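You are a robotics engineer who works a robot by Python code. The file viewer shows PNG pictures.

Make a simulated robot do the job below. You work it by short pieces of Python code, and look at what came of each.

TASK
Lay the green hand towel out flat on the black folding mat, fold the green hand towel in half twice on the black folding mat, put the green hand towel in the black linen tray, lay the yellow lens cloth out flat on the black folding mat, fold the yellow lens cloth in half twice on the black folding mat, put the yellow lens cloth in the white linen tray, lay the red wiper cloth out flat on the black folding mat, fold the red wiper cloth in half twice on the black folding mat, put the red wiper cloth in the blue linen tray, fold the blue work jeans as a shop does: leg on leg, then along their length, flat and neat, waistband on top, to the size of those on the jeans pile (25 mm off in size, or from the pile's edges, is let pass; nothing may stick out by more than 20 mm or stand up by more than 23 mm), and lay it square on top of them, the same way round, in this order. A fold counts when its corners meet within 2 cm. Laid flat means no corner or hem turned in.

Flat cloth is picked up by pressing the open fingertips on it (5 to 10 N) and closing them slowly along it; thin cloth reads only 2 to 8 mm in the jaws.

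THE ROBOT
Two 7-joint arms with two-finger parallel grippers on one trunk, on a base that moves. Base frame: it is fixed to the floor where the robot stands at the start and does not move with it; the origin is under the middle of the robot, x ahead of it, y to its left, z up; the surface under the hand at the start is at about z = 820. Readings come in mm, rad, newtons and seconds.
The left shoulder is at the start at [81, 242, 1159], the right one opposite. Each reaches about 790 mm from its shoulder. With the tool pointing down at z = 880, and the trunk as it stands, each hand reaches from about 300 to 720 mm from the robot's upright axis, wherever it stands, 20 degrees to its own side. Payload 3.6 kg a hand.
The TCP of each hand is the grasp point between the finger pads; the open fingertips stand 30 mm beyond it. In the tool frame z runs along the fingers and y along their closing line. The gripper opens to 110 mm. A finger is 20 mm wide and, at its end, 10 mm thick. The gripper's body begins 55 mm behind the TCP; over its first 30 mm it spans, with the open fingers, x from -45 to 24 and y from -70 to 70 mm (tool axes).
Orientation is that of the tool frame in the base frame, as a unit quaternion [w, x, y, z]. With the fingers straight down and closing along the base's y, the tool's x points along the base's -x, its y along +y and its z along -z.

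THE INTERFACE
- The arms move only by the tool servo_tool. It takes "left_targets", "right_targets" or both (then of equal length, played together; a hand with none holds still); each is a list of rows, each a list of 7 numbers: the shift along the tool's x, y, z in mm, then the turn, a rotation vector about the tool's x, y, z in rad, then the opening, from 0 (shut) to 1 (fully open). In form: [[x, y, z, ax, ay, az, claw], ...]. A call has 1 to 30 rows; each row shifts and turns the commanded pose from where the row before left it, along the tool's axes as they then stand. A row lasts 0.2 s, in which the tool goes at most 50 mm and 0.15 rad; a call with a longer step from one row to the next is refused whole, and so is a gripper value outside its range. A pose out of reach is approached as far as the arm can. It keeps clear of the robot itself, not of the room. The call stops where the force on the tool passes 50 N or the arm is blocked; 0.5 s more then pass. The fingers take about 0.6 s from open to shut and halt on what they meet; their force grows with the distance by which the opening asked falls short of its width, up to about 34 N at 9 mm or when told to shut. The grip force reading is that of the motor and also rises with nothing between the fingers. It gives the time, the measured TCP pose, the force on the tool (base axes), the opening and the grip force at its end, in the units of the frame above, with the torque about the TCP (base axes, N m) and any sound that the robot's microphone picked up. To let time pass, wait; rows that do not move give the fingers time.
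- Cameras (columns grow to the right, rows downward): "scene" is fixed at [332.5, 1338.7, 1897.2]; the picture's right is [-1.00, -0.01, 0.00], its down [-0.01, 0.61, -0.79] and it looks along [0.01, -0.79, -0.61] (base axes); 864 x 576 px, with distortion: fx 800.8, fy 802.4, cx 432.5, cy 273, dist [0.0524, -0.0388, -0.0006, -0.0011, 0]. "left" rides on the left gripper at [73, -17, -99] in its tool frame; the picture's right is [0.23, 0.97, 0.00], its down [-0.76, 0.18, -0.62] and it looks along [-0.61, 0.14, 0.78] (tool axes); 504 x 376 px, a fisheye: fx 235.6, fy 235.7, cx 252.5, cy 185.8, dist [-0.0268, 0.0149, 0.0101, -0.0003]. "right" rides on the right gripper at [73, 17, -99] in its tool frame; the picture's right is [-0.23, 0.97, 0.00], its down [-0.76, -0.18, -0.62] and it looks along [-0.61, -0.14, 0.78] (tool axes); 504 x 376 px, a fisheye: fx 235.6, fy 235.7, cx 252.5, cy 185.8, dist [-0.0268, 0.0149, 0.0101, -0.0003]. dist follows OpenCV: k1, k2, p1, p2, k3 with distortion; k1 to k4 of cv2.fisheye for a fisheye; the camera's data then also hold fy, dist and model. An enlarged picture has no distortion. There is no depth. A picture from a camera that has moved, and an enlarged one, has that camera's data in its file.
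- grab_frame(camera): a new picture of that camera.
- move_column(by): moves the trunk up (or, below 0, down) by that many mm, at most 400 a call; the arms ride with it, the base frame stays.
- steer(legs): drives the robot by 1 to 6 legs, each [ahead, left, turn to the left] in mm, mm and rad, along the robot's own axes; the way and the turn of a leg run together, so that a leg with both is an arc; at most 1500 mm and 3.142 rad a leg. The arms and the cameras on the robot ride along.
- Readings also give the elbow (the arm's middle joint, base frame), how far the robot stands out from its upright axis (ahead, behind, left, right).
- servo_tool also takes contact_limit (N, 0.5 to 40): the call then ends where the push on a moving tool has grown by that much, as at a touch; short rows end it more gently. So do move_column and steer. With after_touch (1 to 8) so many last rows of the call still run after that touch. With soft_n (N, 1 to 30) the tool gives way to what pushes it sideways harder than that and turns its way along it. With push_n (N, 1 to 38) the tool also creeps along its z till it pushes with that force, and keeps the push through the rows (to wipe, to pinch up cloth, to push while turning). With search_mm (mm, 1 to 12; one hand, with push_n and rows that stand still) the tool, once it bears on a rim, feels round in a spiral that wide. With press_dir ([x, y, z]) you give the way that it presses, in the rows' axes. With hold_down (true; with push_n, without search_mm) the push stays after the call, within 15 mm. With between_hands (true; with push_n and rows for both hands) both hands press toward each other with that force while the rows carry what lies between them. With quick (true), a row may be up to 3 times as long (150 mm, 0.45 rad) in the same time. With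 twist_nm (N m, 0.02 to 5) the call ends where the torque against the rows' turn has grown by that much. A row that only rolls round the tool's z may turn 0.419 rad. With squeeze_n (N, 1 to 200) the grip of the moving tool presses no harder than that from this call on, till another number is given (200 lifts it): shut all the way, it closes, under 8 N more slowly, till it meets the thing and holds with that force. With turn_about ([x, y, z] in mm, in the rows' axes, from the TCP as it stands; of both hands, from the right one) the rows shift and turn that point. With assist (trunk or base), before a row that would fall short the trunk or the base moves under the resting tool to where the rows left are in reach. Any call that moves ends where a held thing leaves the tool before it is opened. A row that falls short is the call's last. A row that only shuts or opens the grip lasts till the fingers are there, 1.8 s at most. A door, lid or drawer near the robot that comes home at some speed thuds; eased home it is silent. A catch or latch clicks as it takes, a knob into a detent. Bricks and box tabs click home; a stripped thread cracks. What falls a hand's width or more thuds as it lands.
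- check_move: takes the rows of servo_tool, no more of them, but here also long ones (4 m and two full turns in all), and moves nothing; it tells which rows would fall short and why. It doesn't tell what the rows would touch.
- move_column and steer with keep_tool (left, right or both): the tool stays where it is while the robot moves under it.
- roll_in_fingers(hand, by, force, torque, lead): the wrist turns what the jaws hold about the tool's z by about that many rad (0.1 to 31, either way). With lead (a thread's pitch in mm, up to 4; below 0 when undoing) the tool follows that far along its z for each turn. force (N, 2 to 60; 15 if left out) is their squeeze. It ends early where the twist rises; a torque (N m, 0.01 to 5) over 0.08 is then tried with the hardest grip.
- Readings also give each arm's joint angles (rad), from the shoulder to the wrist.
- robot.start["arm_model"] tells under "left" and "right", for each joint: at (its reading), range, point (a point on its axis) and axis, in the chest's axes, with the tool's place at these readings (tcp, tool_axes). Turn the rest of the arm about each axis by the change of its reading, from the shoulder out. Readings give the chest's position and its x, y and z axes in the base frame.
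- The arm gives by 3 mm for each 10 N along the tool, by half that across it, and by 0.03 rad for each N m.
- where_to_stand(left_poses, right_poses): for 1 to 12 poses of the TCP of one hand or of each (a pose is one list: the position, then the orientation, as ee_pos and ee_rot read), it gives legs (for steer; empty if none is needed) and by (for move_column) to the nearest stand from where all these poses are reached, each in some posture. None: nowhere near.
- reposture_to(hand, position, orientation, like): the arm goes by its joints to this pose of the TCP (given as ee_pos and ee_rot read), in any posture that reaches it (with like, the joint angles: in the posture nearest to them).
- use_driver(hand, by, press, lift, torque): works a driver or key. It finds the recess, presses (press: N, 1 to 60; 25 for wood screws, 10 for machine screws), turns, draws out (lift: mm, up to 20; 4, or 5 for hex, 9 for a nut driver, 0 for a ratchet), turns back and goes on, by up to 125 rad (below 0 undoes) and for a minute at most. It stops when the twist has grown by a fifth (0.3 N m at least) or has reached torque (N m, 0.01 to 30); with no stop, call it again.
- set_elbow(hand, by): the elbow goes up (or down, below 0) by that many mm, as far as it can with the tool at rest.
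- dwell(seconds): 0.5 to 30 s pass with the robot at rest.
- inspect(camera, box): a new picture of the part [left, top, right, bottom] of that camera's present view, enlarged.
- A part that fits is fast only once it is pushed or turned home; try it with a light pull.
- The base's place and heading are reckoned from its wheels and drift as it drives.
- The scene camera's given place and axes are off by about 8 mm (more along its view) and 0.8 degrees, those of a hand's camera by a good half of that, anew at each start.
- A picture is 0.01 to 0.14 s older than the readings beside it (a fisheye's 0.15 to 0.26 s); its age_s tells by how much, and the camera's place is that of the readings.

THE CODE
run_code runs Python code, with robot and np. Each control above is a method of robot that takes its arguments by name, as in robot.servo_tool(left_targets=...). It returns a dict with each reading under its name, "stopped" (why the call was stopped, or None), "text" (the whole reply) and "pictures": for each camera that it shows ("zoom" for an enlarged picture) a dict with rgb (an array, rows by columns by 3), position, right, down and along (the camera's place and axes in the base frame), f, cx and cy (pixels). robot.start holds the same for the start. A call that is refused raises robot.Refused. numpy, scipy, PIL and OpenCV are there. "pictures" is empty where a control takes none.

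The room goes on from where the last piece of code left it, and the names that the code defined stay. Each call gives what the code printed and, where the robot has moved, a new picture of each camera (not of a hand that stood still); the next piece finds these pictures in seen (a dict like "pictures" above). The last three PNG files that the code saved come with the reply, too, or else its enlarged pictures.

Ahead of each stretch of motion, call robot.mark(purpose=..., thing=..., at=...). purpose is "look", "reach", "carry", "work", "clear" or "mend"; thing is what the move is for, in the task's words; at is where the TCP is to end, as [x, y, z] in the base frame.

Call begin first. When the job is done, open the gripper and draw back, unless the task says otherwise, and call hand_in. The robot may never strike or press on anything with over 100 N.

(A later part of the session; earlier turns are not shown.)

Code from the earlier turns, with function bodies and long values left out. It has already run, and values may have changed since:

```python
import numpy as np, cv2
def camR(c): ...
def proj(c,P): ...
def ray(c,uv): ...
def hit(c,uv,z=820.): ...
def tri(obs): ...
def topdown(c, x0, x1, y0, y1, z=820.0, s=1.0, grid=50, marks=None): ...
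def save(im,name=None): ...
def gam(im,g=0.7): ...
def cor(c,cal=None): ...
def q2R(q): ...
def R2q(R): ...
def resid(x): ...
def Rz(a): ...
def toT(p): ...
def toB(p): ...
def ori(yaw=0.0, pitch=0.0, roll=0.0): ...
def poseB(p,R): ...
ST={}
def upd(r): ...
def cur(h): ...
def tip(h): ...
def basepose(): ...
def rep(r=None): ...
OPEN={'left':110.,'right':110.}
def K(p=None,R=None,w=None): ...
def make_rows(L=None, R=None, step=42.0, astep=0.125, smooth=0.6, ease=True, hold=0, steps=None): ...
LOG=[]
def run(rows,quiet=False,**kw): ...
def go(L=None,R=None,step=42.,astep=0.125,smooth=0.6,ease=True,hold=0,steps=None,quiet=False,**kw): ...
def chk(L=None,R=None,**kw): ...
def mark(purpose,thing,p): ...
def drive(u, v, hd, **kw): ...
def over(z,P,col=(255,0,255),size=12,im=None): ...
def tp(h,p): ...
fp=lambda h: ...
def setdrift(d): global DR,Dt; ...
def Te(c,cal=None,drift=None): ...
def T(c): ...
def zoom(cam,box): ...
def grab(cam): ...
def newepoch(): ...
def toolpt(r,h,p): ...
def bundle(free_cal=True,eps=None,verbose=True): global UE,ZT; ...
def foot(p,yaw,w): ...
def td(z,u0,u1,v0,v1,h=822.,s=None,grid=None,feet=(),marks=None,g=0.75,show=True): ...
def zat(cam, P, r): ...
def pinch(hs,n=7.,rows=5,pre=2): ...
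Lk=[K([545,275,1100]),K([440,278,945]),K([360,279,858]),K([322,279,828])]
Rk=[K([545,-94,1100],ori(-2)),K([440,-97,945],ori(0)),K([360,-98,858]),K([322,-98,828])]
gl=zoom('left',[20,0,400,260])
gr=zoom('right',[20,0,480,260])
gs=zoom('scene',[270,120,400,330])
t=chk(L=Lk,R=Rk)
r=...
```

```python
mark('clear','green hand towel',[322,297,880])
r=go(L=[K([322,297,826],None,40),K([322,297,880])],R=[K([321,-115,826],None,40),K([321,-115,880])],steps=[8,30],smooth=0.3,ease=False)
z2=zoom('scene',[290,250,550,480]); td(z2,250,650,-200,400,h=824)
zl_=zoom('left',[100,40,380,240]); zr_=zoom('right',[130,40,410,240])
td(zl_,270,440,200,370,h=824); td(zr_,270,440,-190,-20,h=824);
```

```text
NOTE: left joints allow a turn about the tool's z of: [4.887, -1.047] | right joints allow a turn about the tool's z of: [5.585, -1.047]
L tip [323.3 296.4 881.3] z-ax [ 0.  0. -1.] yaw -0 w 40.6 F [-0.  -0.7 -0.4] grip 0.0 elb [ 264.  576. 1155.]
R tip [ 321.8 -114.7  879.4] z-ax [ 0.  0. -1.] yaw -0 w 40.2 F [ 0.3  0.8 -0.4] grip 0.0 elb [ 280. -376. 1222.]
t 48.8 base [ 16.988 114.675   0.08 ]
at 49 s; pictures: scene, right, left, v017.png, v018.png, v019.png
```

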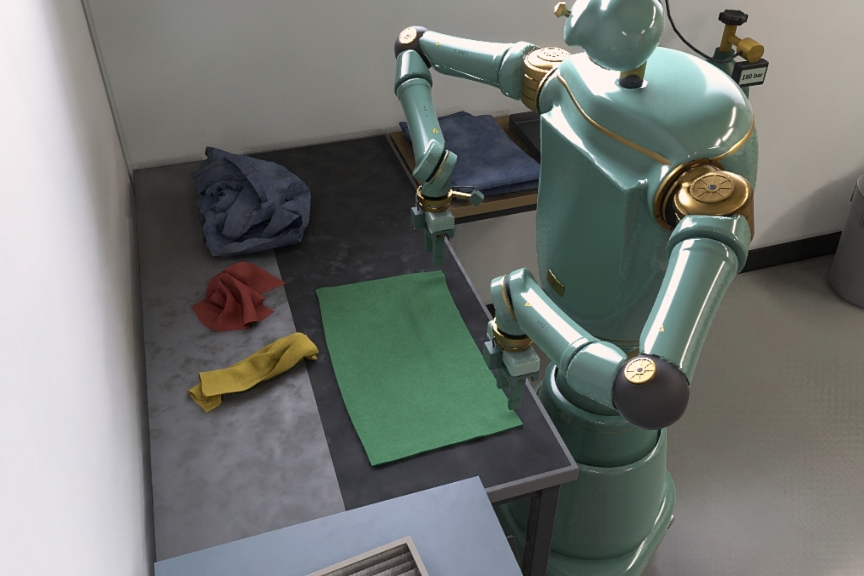

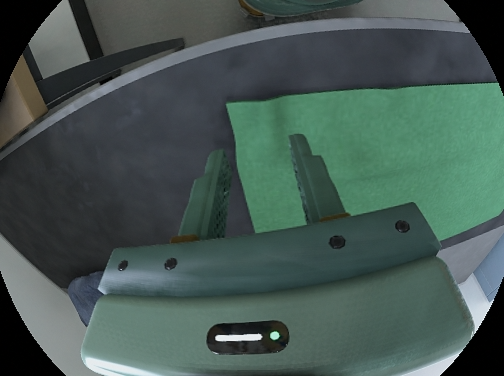

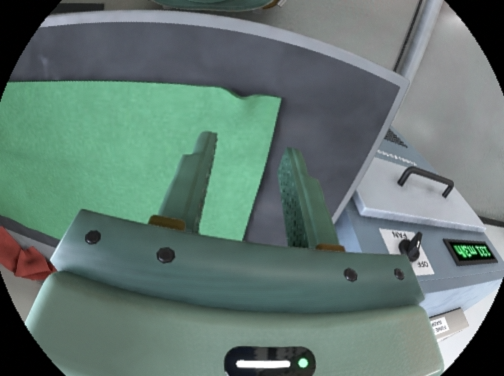

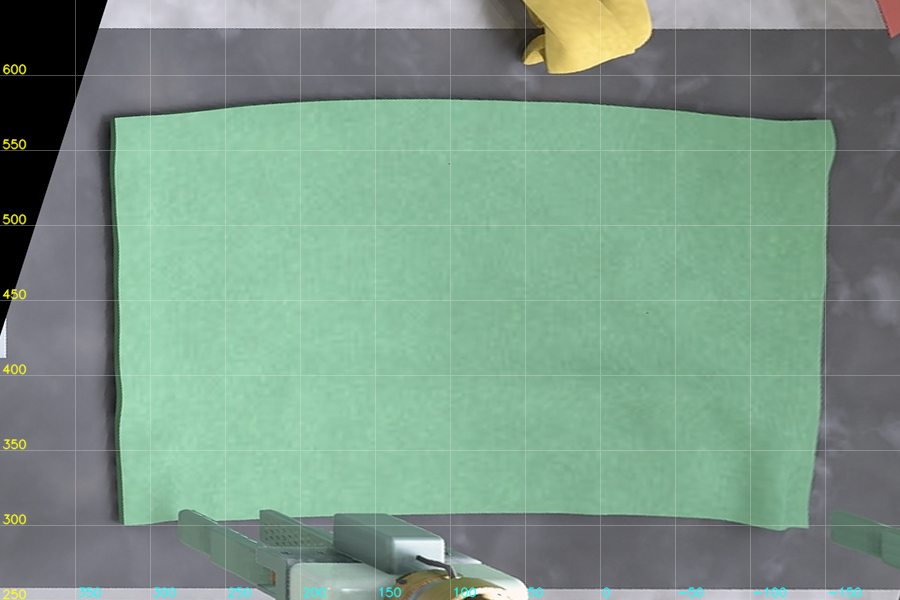

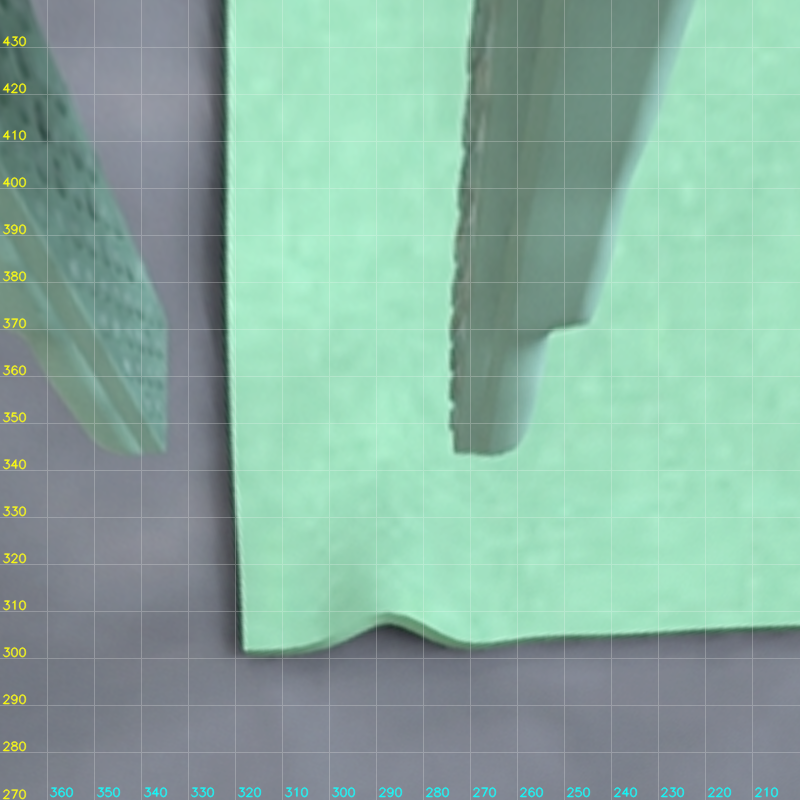

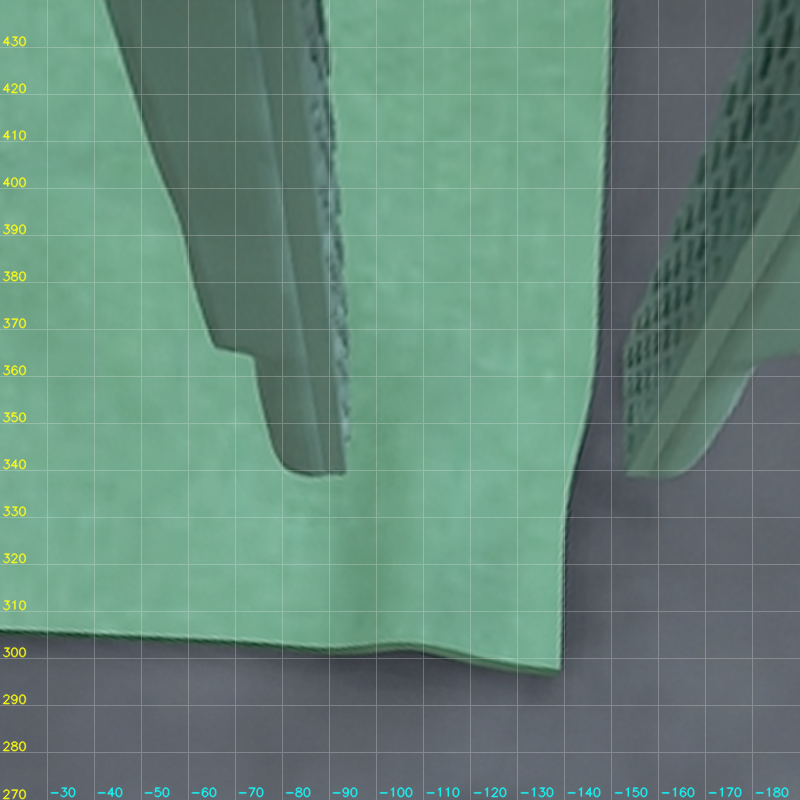

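```python
z=zoom('scene',[380,95,560,215]); pile_s=z
td(z,-250,300,-850,-300,h=820)
z=zoom('scene',[480,95,570,155])
```

```text
at 49 s; pictures: v020.png
```

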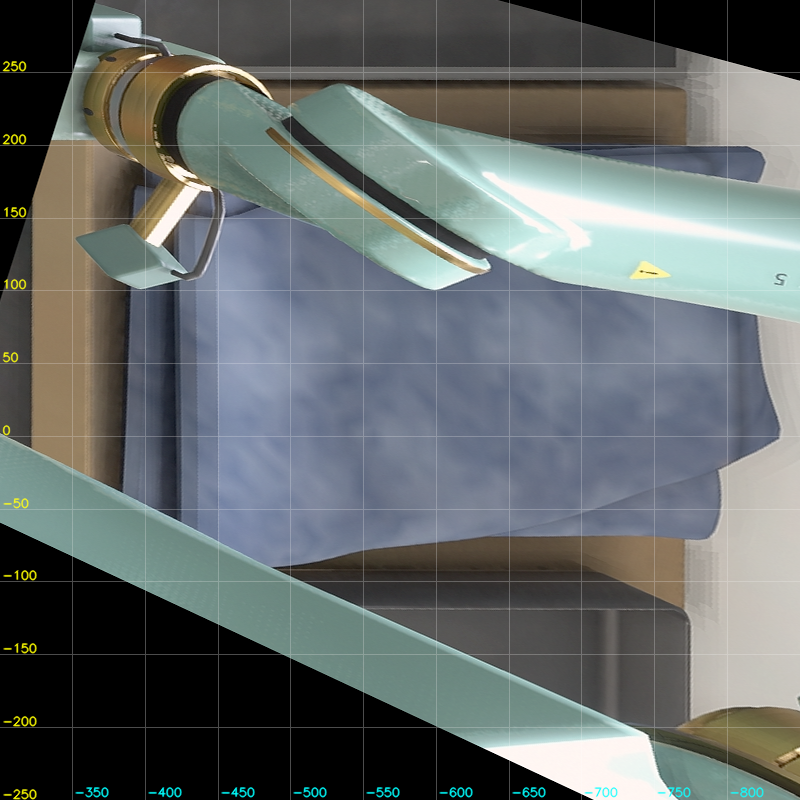

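```python
mark('reach','green hand towel',[311,289,824])
r=go(L=[K([311,289,828],ori(0),38)],R=[K([309,-110,828],ori(0),38)],step=28,quiet=True)
r=pinch(['left','right'])
if min(ST['left_width'],ST['right_width'])>1.5:
    mark('work','green hand towel',[530,285,850])
    r=go(L=[K([365,287,880]),K([430,286,938]),K([480,286,905]),K([525,286,860],ori(0,-5))],
         R=[K([363,-108,880]),K([429,-108,938]),K([479,-110,905]),K([524,-112,860],ori(0,-5))],step=24,hold=1)
    z2=zoom('scene',[290,250,550,480]); td(z2,350,650,-200,400,h=826); save(z2['rgb'])
```

```text
NOTE: left joints allow a turn about the tool's z of: [4.887, -1.047] | right joints allow a turn about the tool's z of: [5.411, -1.222]
NOTE: left joints allow a turn about the tool's z of: [4.887, -1.047] | right joints allow a turn about the tool's z of: [5.411, -1.222]
L tip [310.5 287.5 823.1] z-ax [ 0.01 -0.   -1.  ] yaw 0 w 8.6 F [-1.5 -6.3  5.1] grip 5.9 elb [ 260.  564. 1117.]
R tip [ 308.5 -107.9  824.5] z-ax [-0.    0.01 -1.  ] yaw 0 w 8.3 F [0.9 6.1 5.8] grip 4.6 elb [ 291. -358. 1190.]
t 57.3 base [ 16.988 114.675   0.08 ]
NOTE: left joints allow a turn about the tool's z of: [4.363, -1.745] | right joints allow a turn about the tool's z of: [6.109, -0.349]
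L tip [526.3 285.2 858.4] z-ax [-0.09  0.   -1.  ] yaw -0 w 8.0 F [-0.1 -6.2 -0.4] grip 4.0 elb [ 332.  466. 1144.]
R tip [ 523.7 -112.2  858. ] z-ax [-0.08  0.01 -1.  ] yaw -0 w 8.2 F [-0.7  6.6  0. ] grip 4.6 elb [ 354. -288. 1210.]
t 60.6 base [ 16.988 114.675   0.08 ]
at 61 s; pictures: scene, right, left, v021.png, v022.png
```

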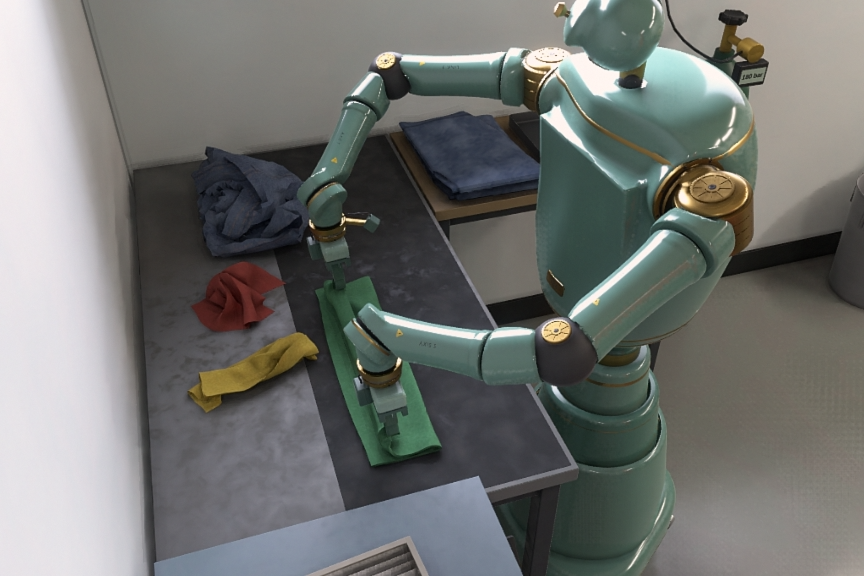

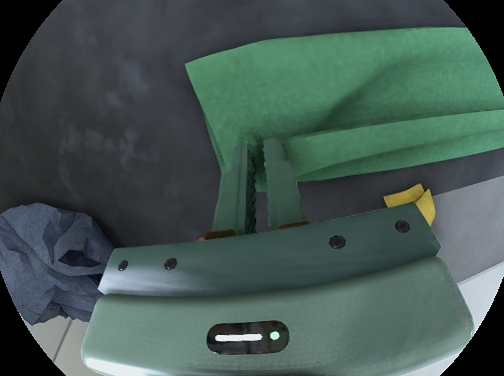

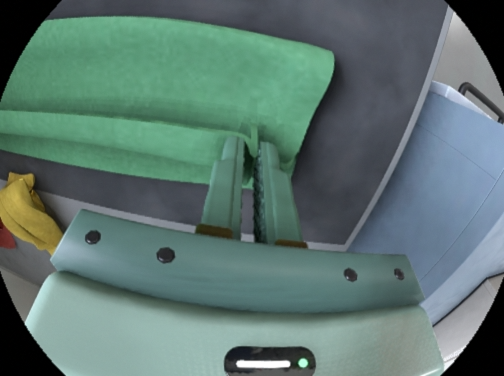

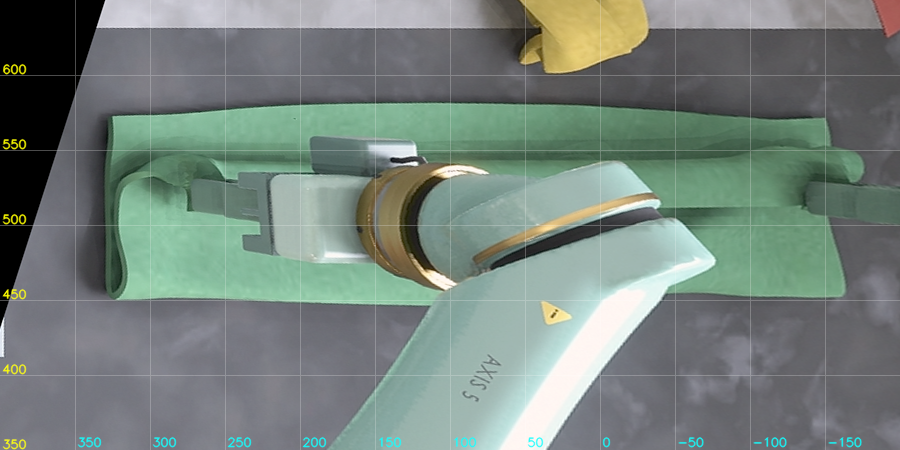

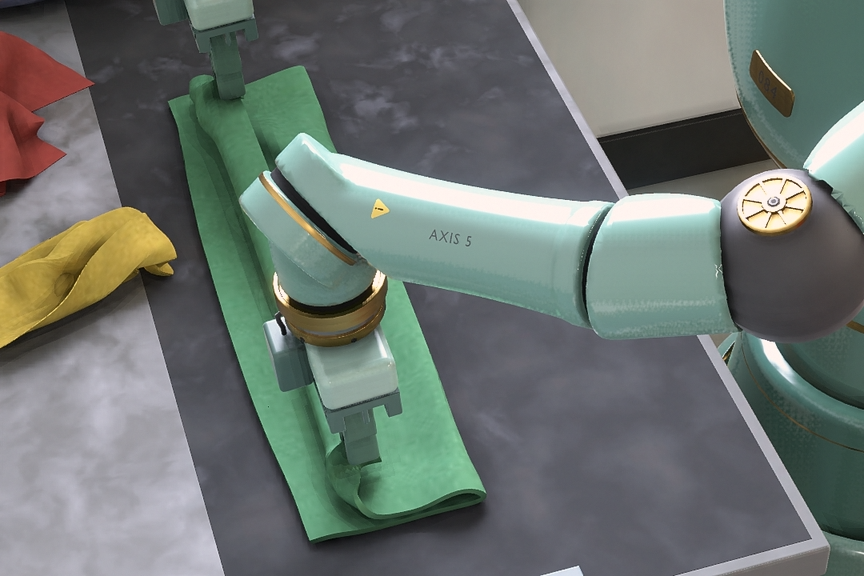

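```python
lib9=r'''
def sideview(z,axis,val,a0,a1,z0,z1,s=5,grid=10,g=.75,show=True):
    # picture of a vertical plane: axis 'v' -> plane v=val, columns are u (large u at left)
    c=T(z); W=int((a1-a0)*s); H=int((z1-z0)*s)
    A,Z=np.meshgrid(a1-(np.arange(W)+.5)/s,z1-(np.arange(H)+.5)/s)
    P=np.stack([A,np.full_like(A,val),Z] if axis=='v' else [np.full_like(A,val),A,Z],-1)
    uv=proj(c,P).astype(np.float32)
    im=gam(cv2.remap(np.ascontiguousarray(c['rgb']).astype(np.uint8),uv[...,0],uv[...,1],cv2.INTER_CUBIC),g)
    o=im.copy()
    for a in np.arange(np.ceil(a0/grid)*grid,a1,grid): cv2.line(o,(int((a1-a)*s),0),(int((a1-a)*s),H),(255,255,255),1)
    for k in np.arange(np.ceil(z0/grid)*grid,z1,grid): cv2.line(o,(0,int((z1-k)*s)),(W,int((z1-k)*s)),(255,255,255),1)
    im=cv2.addWeighted(im,.8,o,.2,0)
    for a in np.arange(np.ceil(a0/grid)*grid,a1,grid): cv2.putText(im,str(int(a)),(int((a1-a)*s)+2,H-4),cv2.FONT_HERSHEY_SIMPLEX,.4,(0,255,255),1,cv2.LINE_AA)
    for k in np.arange(np.ceil(z0/grid)*grid,z1,grid): cv2.putText(im,str(int(k)),(2,int((z1-k)*s)-2),cv2.FONT_HERSHEY_SIMPLEX,.4,(255,255,0),1,cv2.LINE_AA)
    if show: save(im)
    return im
'''
open('lib.py','a').write(lib9); exec(lib9)
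z=zoom('scene',[355,405,455,475]); save(z['rgb']); sideview(z,'v',324,430,590,810,900)
zl_=zoom('left',[170,30,370,210]); save(zl_['rgb'])
```

```text
at 61 s; pictures: v023.png, v024.png, v025.png
```

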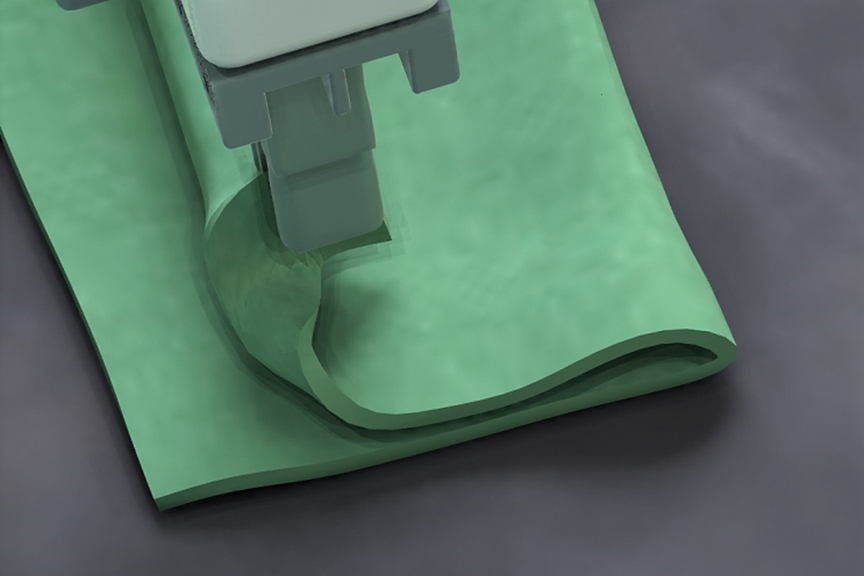

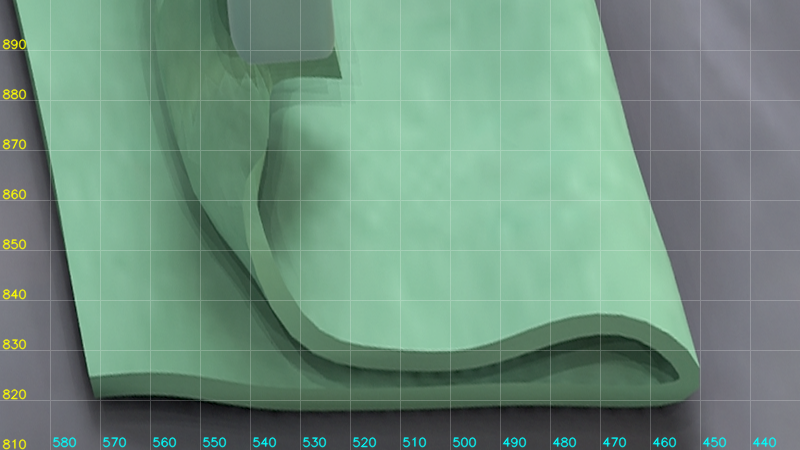

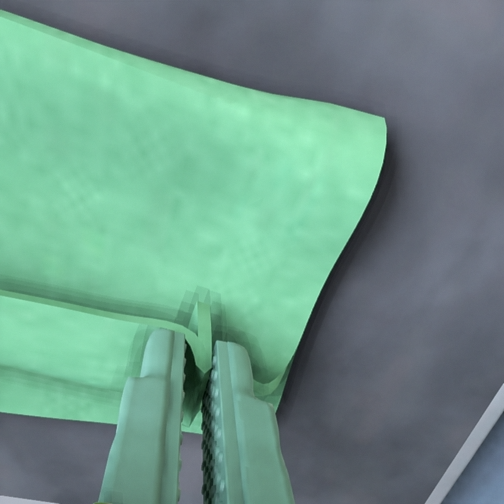

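```python
mark('work','green hand towel',[498,285,856])
r=go(L=[K([490,285,890],ori(0,-5)),K([458,285,915]),K([480,285,885],ori(0,-10)),K([499,285,856],ori(0,-15))],
     R=[K([488,-111,890],ori(0,-5)),K([456,-111,915]),K([478,-111,885],ori(0,-10)),K([497,-111,856],ori(0,-15))],step=20,smooth=0.3,hold=1)
z=zoom('scene',[355,405,455,475]); sideview(z,'v',324,420,590,810,900)
z2=zoom('scene',[290,250,550,480]); td(z2,350,650,-200,400,h=826); save(z2['rgb'])
```

```text
NOTE: left joints allow a turn about the tool's z of: [4.538, -2.094] | right joints allow a turn about the tool's z of: [5.934, -0.175]
L tip [498.6 284.6 853.6] z-ax [-0.26 -0.01 -0.97] yaw 0 w 8.0 F [ 0.2 -5.7  0.4] grip 4.0 elb [ 331.  459. 1143.]
R tip [ 497.1 -111.1  856.3] z-ax [-0.27 -0.   -0.96] yaw -0 w 8.2 F [-0.6  6.  -0.5] grip 3.9 elb [ 361. -276. 1208.]
t 63.0 base [ 16.988 114.675   0.08 ]
at 63 s; pictures: scene, right, left, v026.png, v027.png, v028.png
```

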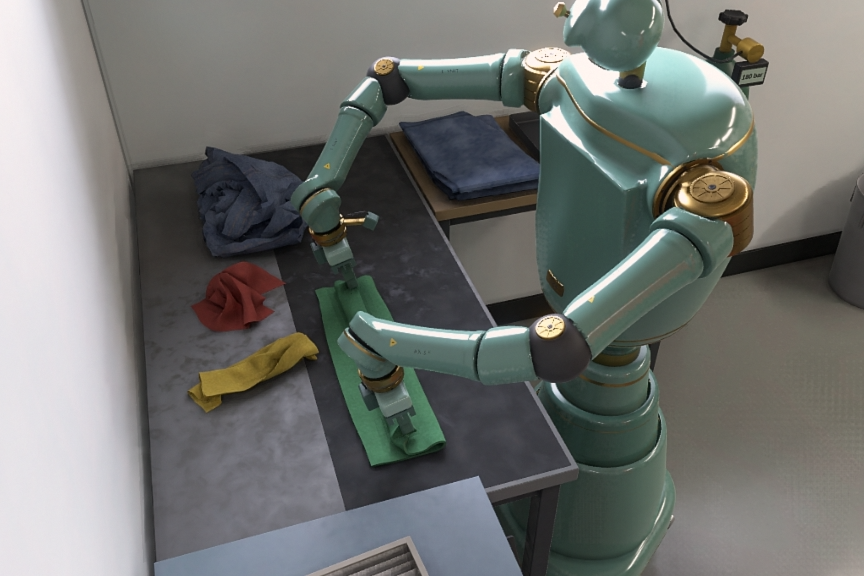

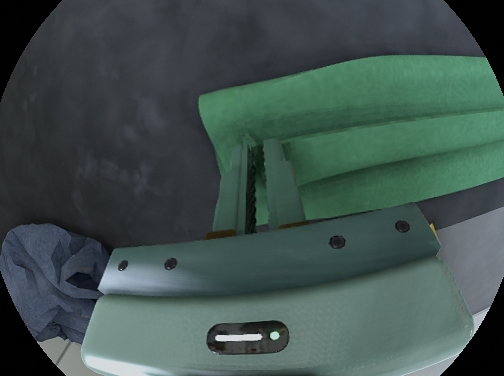

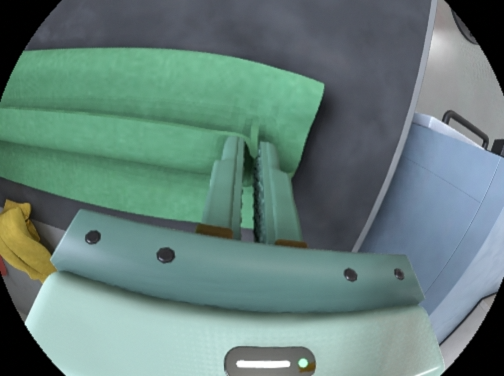

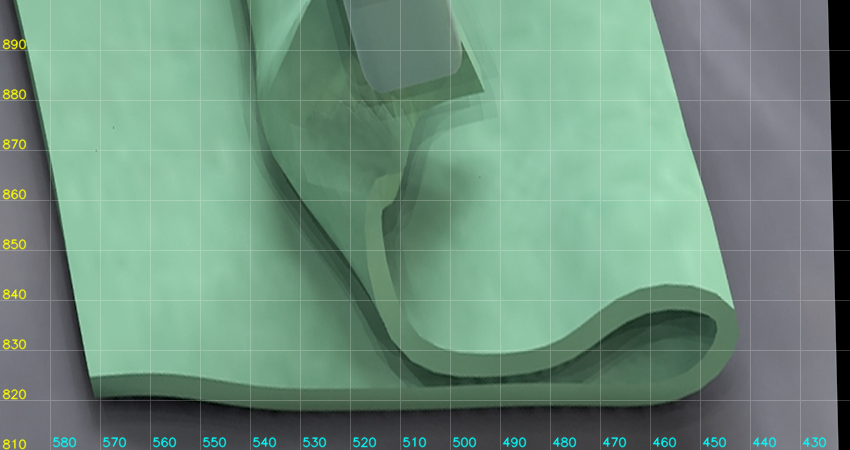

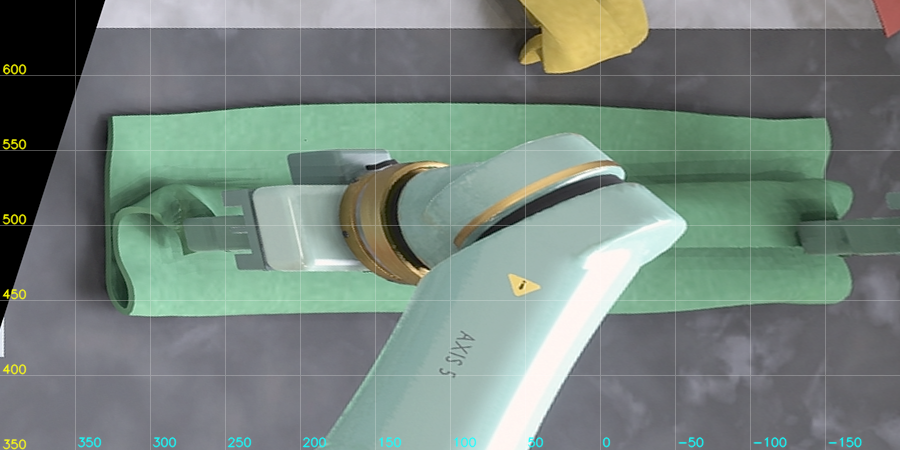

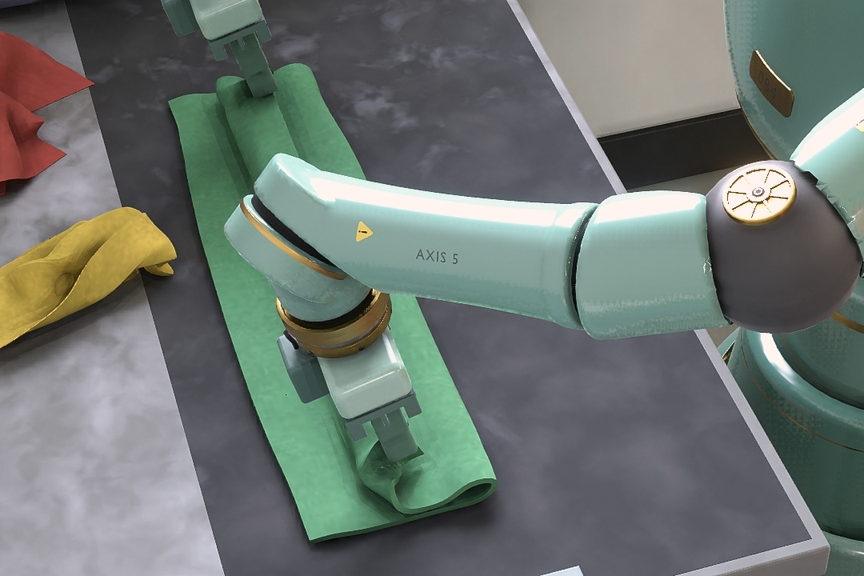

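```python
Lk=[K([502,285,862],ori(0,-27)),K([506,300,868],None,40),K([520,302,935],ori(0,-10))]
Rk=[K([499,-111,862],ori(0,-27)),K([503,-127,868],None,40),K([518,-129,935],ori(0,-10))]
t=chk(L=Lk,R=Rk)
mark('clear','green hand towel',[520,302,935])
r=go(L=Lk,R=Rk,steps=[20,8,30],smooth=0.2,ease=False,hold=1)
z=zoom('scene',[355,405,455,475]); sideview(z,'v',324,420,590,810,900)
z2=zoom('scene',[290,250,550,480]); td(z2,350,650,-200,400,h=826); save(z2['rgb'])
```

```text
6 rows; right hand would fall short: row 2, 3 (row 2: joint 7 at its end (1 is at the shoulder); short by 3.0 mm and 0.052 rad; another posture of the arm reaches the last pose; with assist the robot looks for a place from which the rows are in reach)
NOTE: right hand out of reach, approached as far as the arm can: row 2 (row 2: joint 7 at its end (1 is at the shoulder); short by 3.0 mm and 0.07 rad) | left joints allow a turn about the tool's z of: [4.538, -1.92] | right joints allow a turn about the tool's z of: [5.934, 0.0]
L tip [502.  284.  862.2] z-ax [-0.46  0.   -0.89] yaw -0 w 8.1 F [-0.6 -6.4  0.7] grip 4.6 elb [ 348.  395. 1143.]
R tip [ 498.9 -110.3  859.7] z-ax [-0.39 -0.   -0.92] yaw -0 w 8.1 F [ 0.   6.9 -0.5] grip 5.3 elb [ 378. -246. 1217.]
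t 63.9 base [ 16.988 114.675   0.08 ]
at 64 s; pictures: scene, right, left, v029.png, v030.png, v031.png
```

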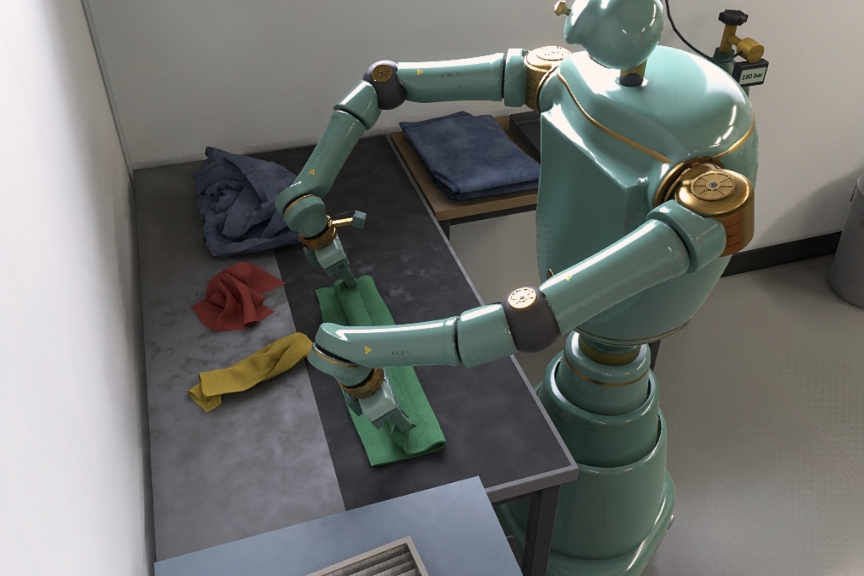

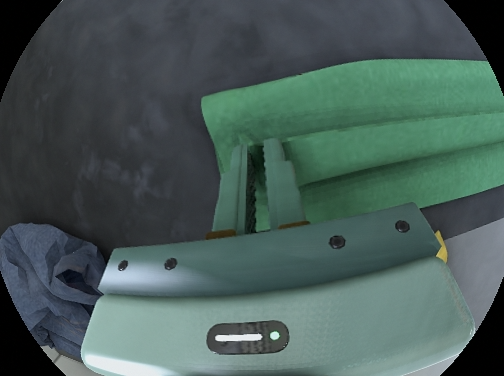

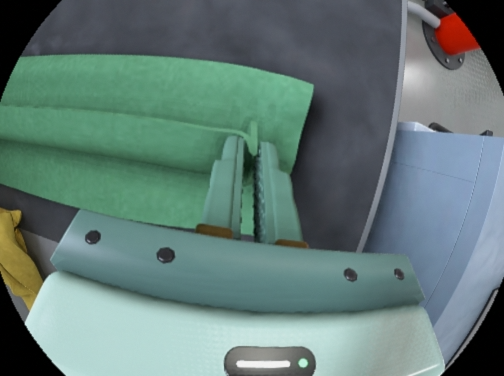

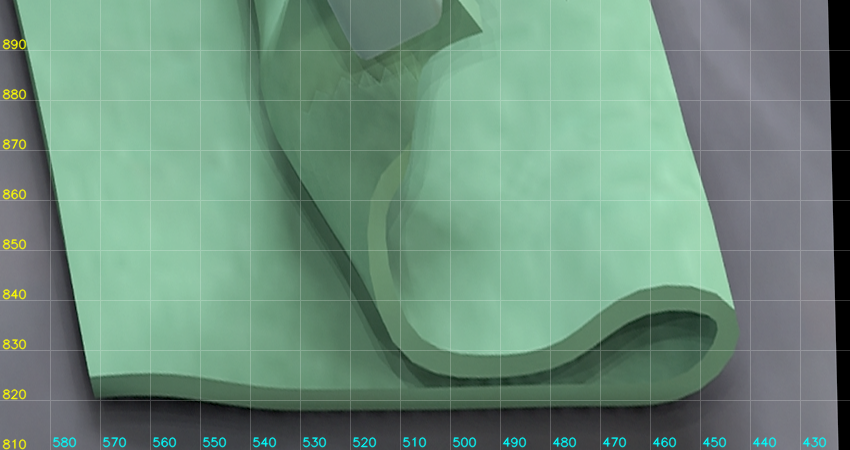

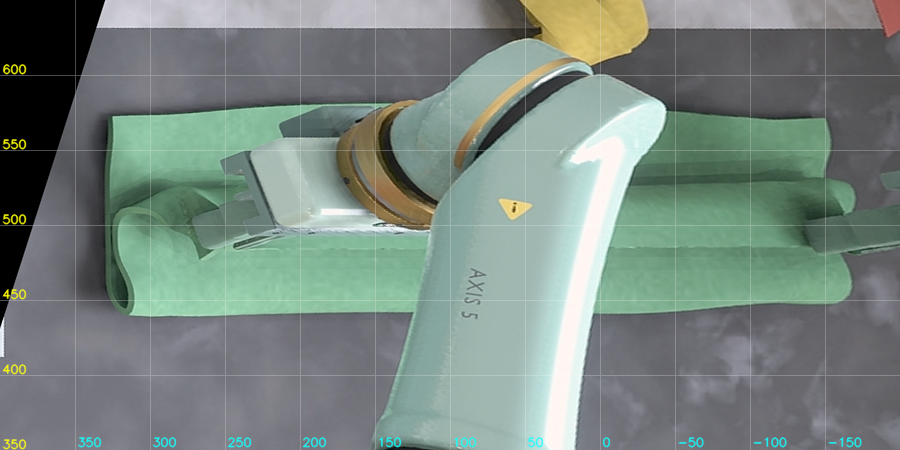

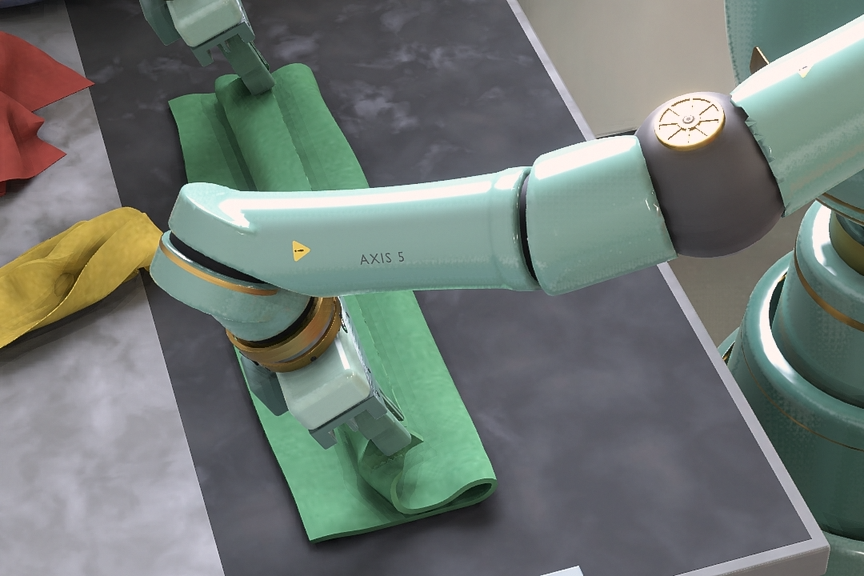

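```python
lib10=r'''
import re
class Short(Exception): pass
def run(rows,quiet=False,**kw):
    n=len(next(iter(rows.values()))); r=None
    nch=int(np.ceil(n/30)); sz=int(np.ceil(n/nch))
    for i in range(0,n,sz):
        part={k:v[i:i+sz] for k,v in rows.items()}
        r=upd(robot.servo_tool(**part,**kw)); LOG.append(r['text'])
        short='out of reach' in r['text']
        for k,v in part.items():
            h=k.split('_')[0]; OPEN[h]=v[-1][6]*110
            if (short or r['stopped']) and abs(v[-1][6]-v[0][6])>1e-6: OPEN[h]=ST[h+'_width'] if ST[h+'_finger_force']<2 else 0.
        if r['stopped'] or short: break
    extra=[l for l in r['text'].split('\n') if not any(l.startswith(s) for s in ('time_s','left_','right_','trunk travel','robot x','stands out','chest ','at ')) and 'joints allow' not in l]
    if extra: print('NOTE:',' | '.join(extra))
    if not quiet or r['stopped']: rep(r)
    if short: raise Short('fell short')
    return r
def chk(L=None,R=None,say=True,**kw):
    rows,_=make_rows(L,R,**kw)
    n=len(next(iter(rows.values())))
    if n>30:
        f=n/26; st_=kw.get('steps')
        rows,_=make_rows(L,R,**{**kw,'step':kw.get('step',42.)*f,'astep':kw.get('astep',.125)*f,'steps':None if st_ is None else [s*f for s in st_],'hold':0})
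    t=robot.check_move(**rows)['text']
    if say: print(n,'rows;',t)
    return t
def go(L=None,R=None,step=42.,astep=0.125,smooth=0.6,ease=True,hold=0,steps=None,quiet=False,check=True,**kw):
    if check:
        t=chk(L,R,say=False,step=step,astep=astep,smooth=smooth,ease=ease,steps=steps)
        if 'every row' not in t: raise Short('not moved: '+t)
    rows,_=make_rows(L,R,step,astep,smooth,ease,hold,steps)
    return run(rows,quiet,**kw)
'''
open('lib.py','a').write(lib10); exec(lib10)
OPEN['left']=OPEN['right']=0.
Lk=[K([506,300,868],None,40),K([520,302,935],ori(0,-10))]
Rk=[K([503,-126,866],ori(-8,-22),40),K([518,-129,935],ori(-12,-10))]
r=go(L=Lk,R=Rk,steps=[8,30],smooth=0.2,ease=False,hold=1)
z=zoom('scene',[355,405,455,475]); sideview(z,'v',324,420,590,810,900)
z2=zoom('scene',[290,250,550,480]); td(z2,350,650,-200,400,h=826); save(z2['rgb'])
```

```text
L tip [519.  306.5 936.5] z-ax [-0.17  0.   -0.98] yaw 0 w 40.4 F [ 1.   0.4 -0.1] grip 0.1 elb [ 336.  487. 1190.]
R tip [ 518.  -131.7  934.9] z-ax [-0.16  0.03 -0.99] yaw -12 w 40.4 F [-0.4 -0.4 -0.3] grip 0.1 elb [ 348. -302. 1272.]
t 65.6 base [ 16.988 114.675   0.08 ]
at 66 s; pictures: scene, right, left, v032.png, v033.png, v034.png
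```

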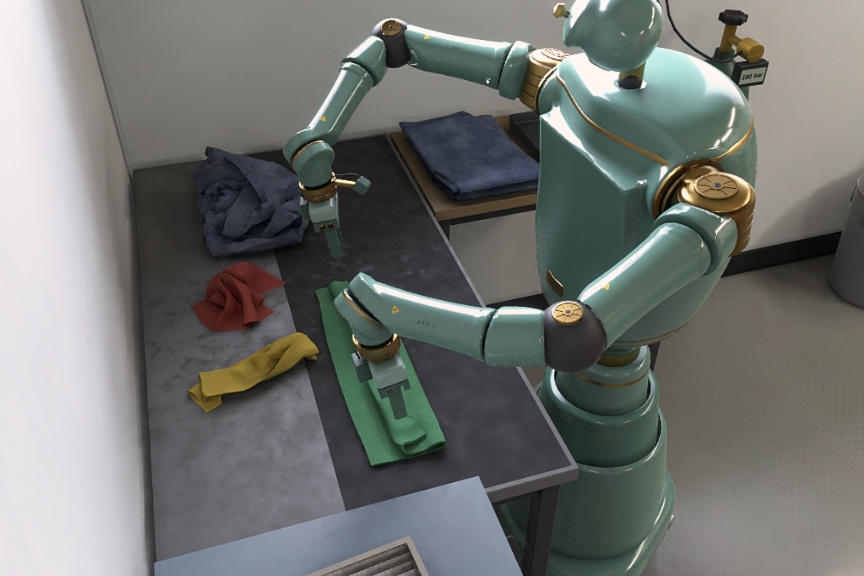

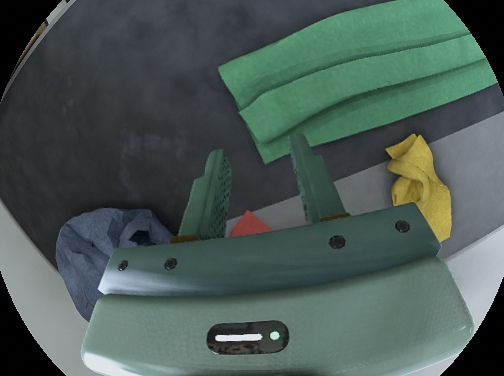

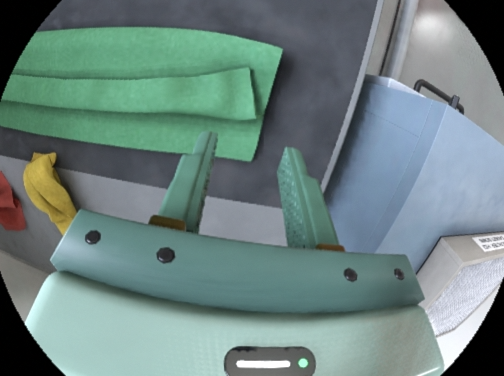

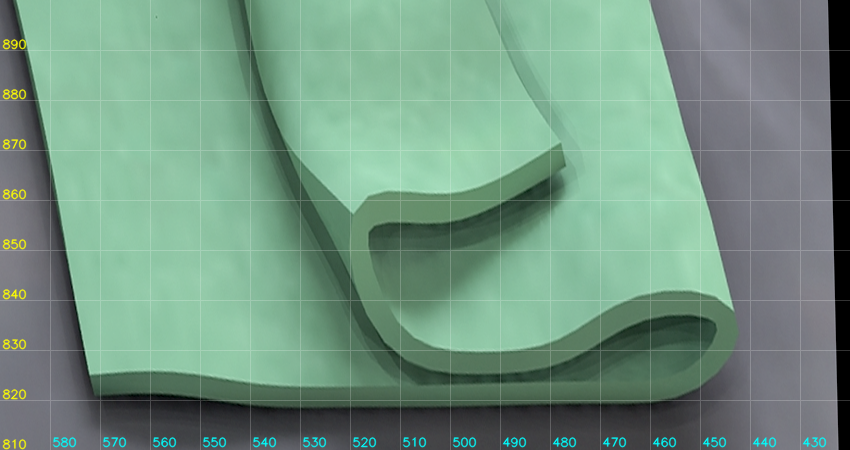

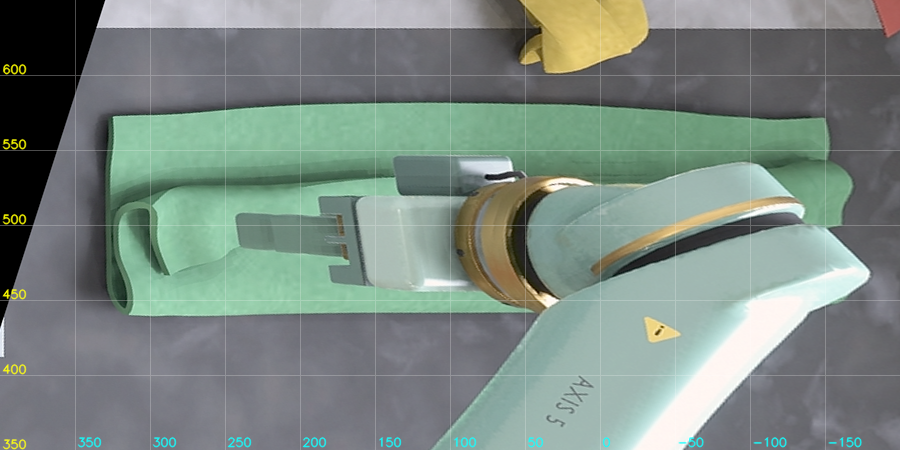

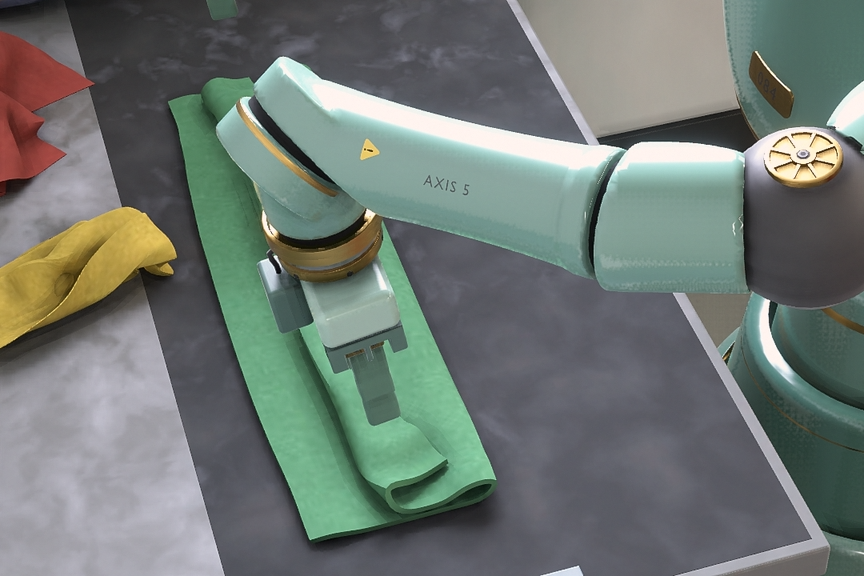

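```python
zl_=zoom('left',[60,20,300,170]); save(zl_['rgb'])
zr_=zoom('right',[205,40,345,180]); save(zr_['rgb'])
zs_=zoom('scene',[305,265,395,325]); save(zs_['rgb'])
```

```text
at 66 s; pictures: v035.png, v036.png, v037.png
```

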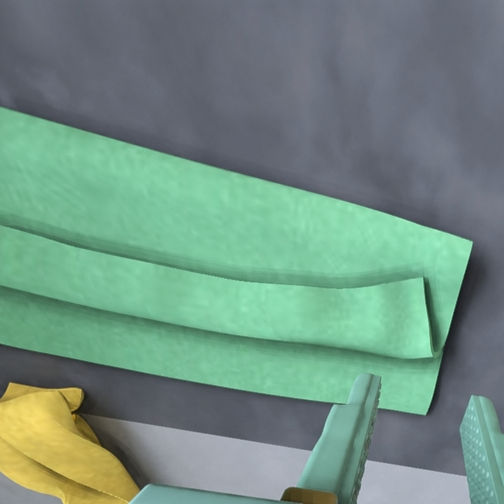

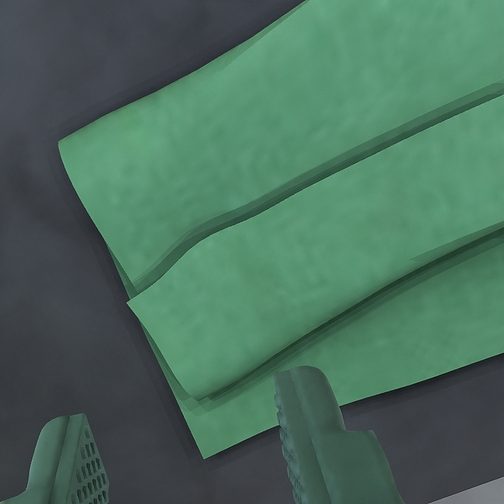

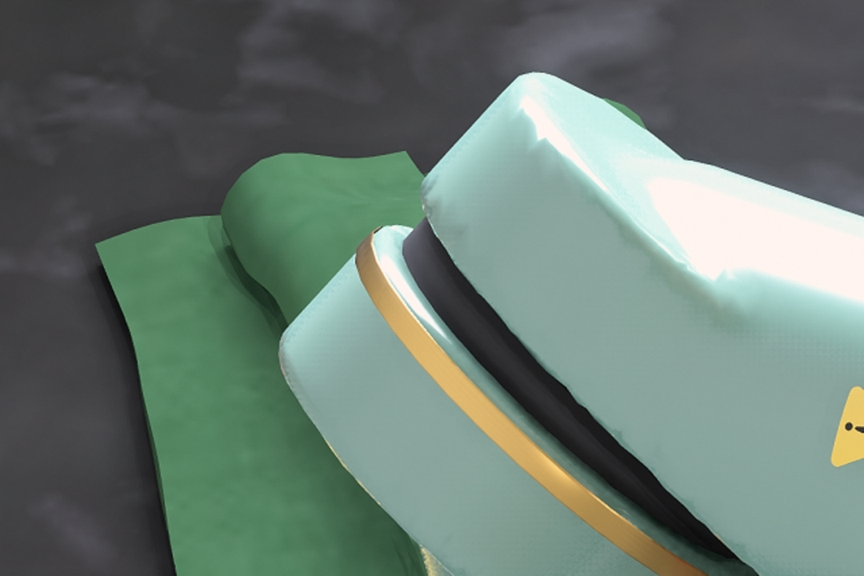

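```python
zsl=zoom('scene',[355,405,455,475]); save(zsl['rgb'])
print('R corner',tri([(T(zr_),(127,301)),(T(zs_),(405,152))]))
print('R low corner',tri([(T(zr_),(203,459)),(T(zs_),(95,245))]))
# left flap corner: ray from side view
Pl=np.array([478,324,871.]); uv=proj(T(zsl),Pl); print('L corner',tri([(T(zl_),(423,278)),(T(zsl),uv)]))
a_=zoom('left',[0,10,300,170]); b_=zoom('right',[205,0,504,180])
i1=td(a_,420,600,-200,350,h=845,show=False); i2=td(b_,420,600,-200,350,h=845,show=False)
save(np.vstack([i1,i2]))
```

```text
R corner (array([ 499.9507, -151.7327,  832.1305]), [1.4089729239781654, 1.408972923978176])
R low corner (array([ 570.0355, -153.0233,  822.0953]), [0.7695461829849216, 0.7695461829848103])
L corner (array([470.8539, 300.0552, 841.8904]), [0.34455892473068556, 0.3445589247306605])
at 66 s; pictures: v038.png, v039.png
```

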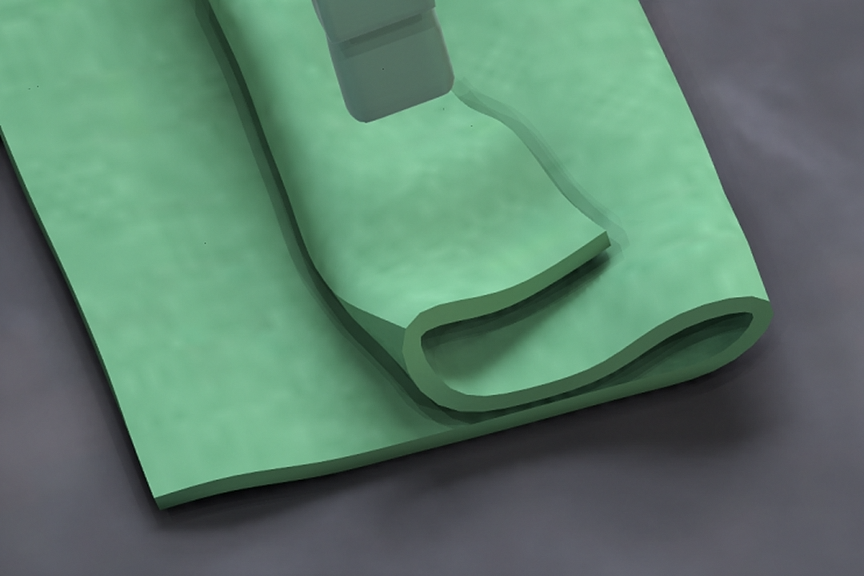

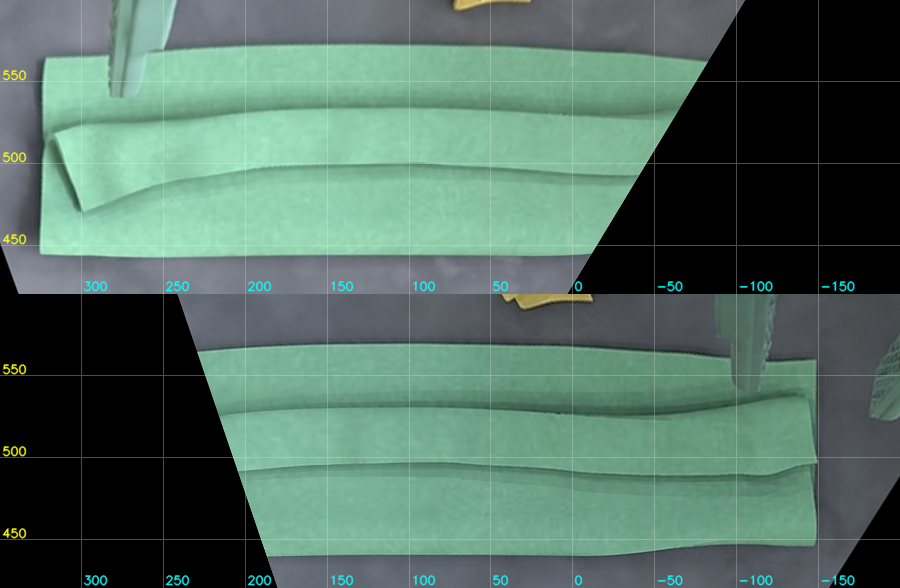

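```python
mark('mend','green hand towel',[585,212,860])
path=[(466,885),(466,838),(482,831),(496,832),(512,845),(540,850),(570,846),(578,900)]
Lk=[K([u,212,z],ori(0),110) for u,z in path]; Rk=[K([u+2,-65,z],ori(-3),110) for u,z in path]
r=go(L=Lk,R=Rk,steps=[35,22,12,12,12,16,20,30],smooth=0.3,hold=1)
z=zoom('scene',[355,405,455,475]); sideview(z,'v',324,420,610,810,900)
z2=zoom('scene',[290,250,550,480]); td(z2,350,650,-200,400,h=826); save(z2['rgb'])
```

```text
L tip [579.2 211.6 899.2] z-ax [ 0.  0. -1.] yaw 0 w 110.0 F [-0.2 -0.3 -0.4] grip 0.1 elb [ 355.  391. 1160.]
R tip [579.4 -65.4 898.9] z-ax [-0.   -0.01 -1.  ] yaw -3 w 110.0 F [-0.7 -0.1 -0.6] grip 0.1 elb [ 385. -237. 1242.]
t 69.4 base [ 16.988 114.675   0.08 ]
at 69 s; pictures: scene, right, left, v040.png, v041.png, v042.png
```

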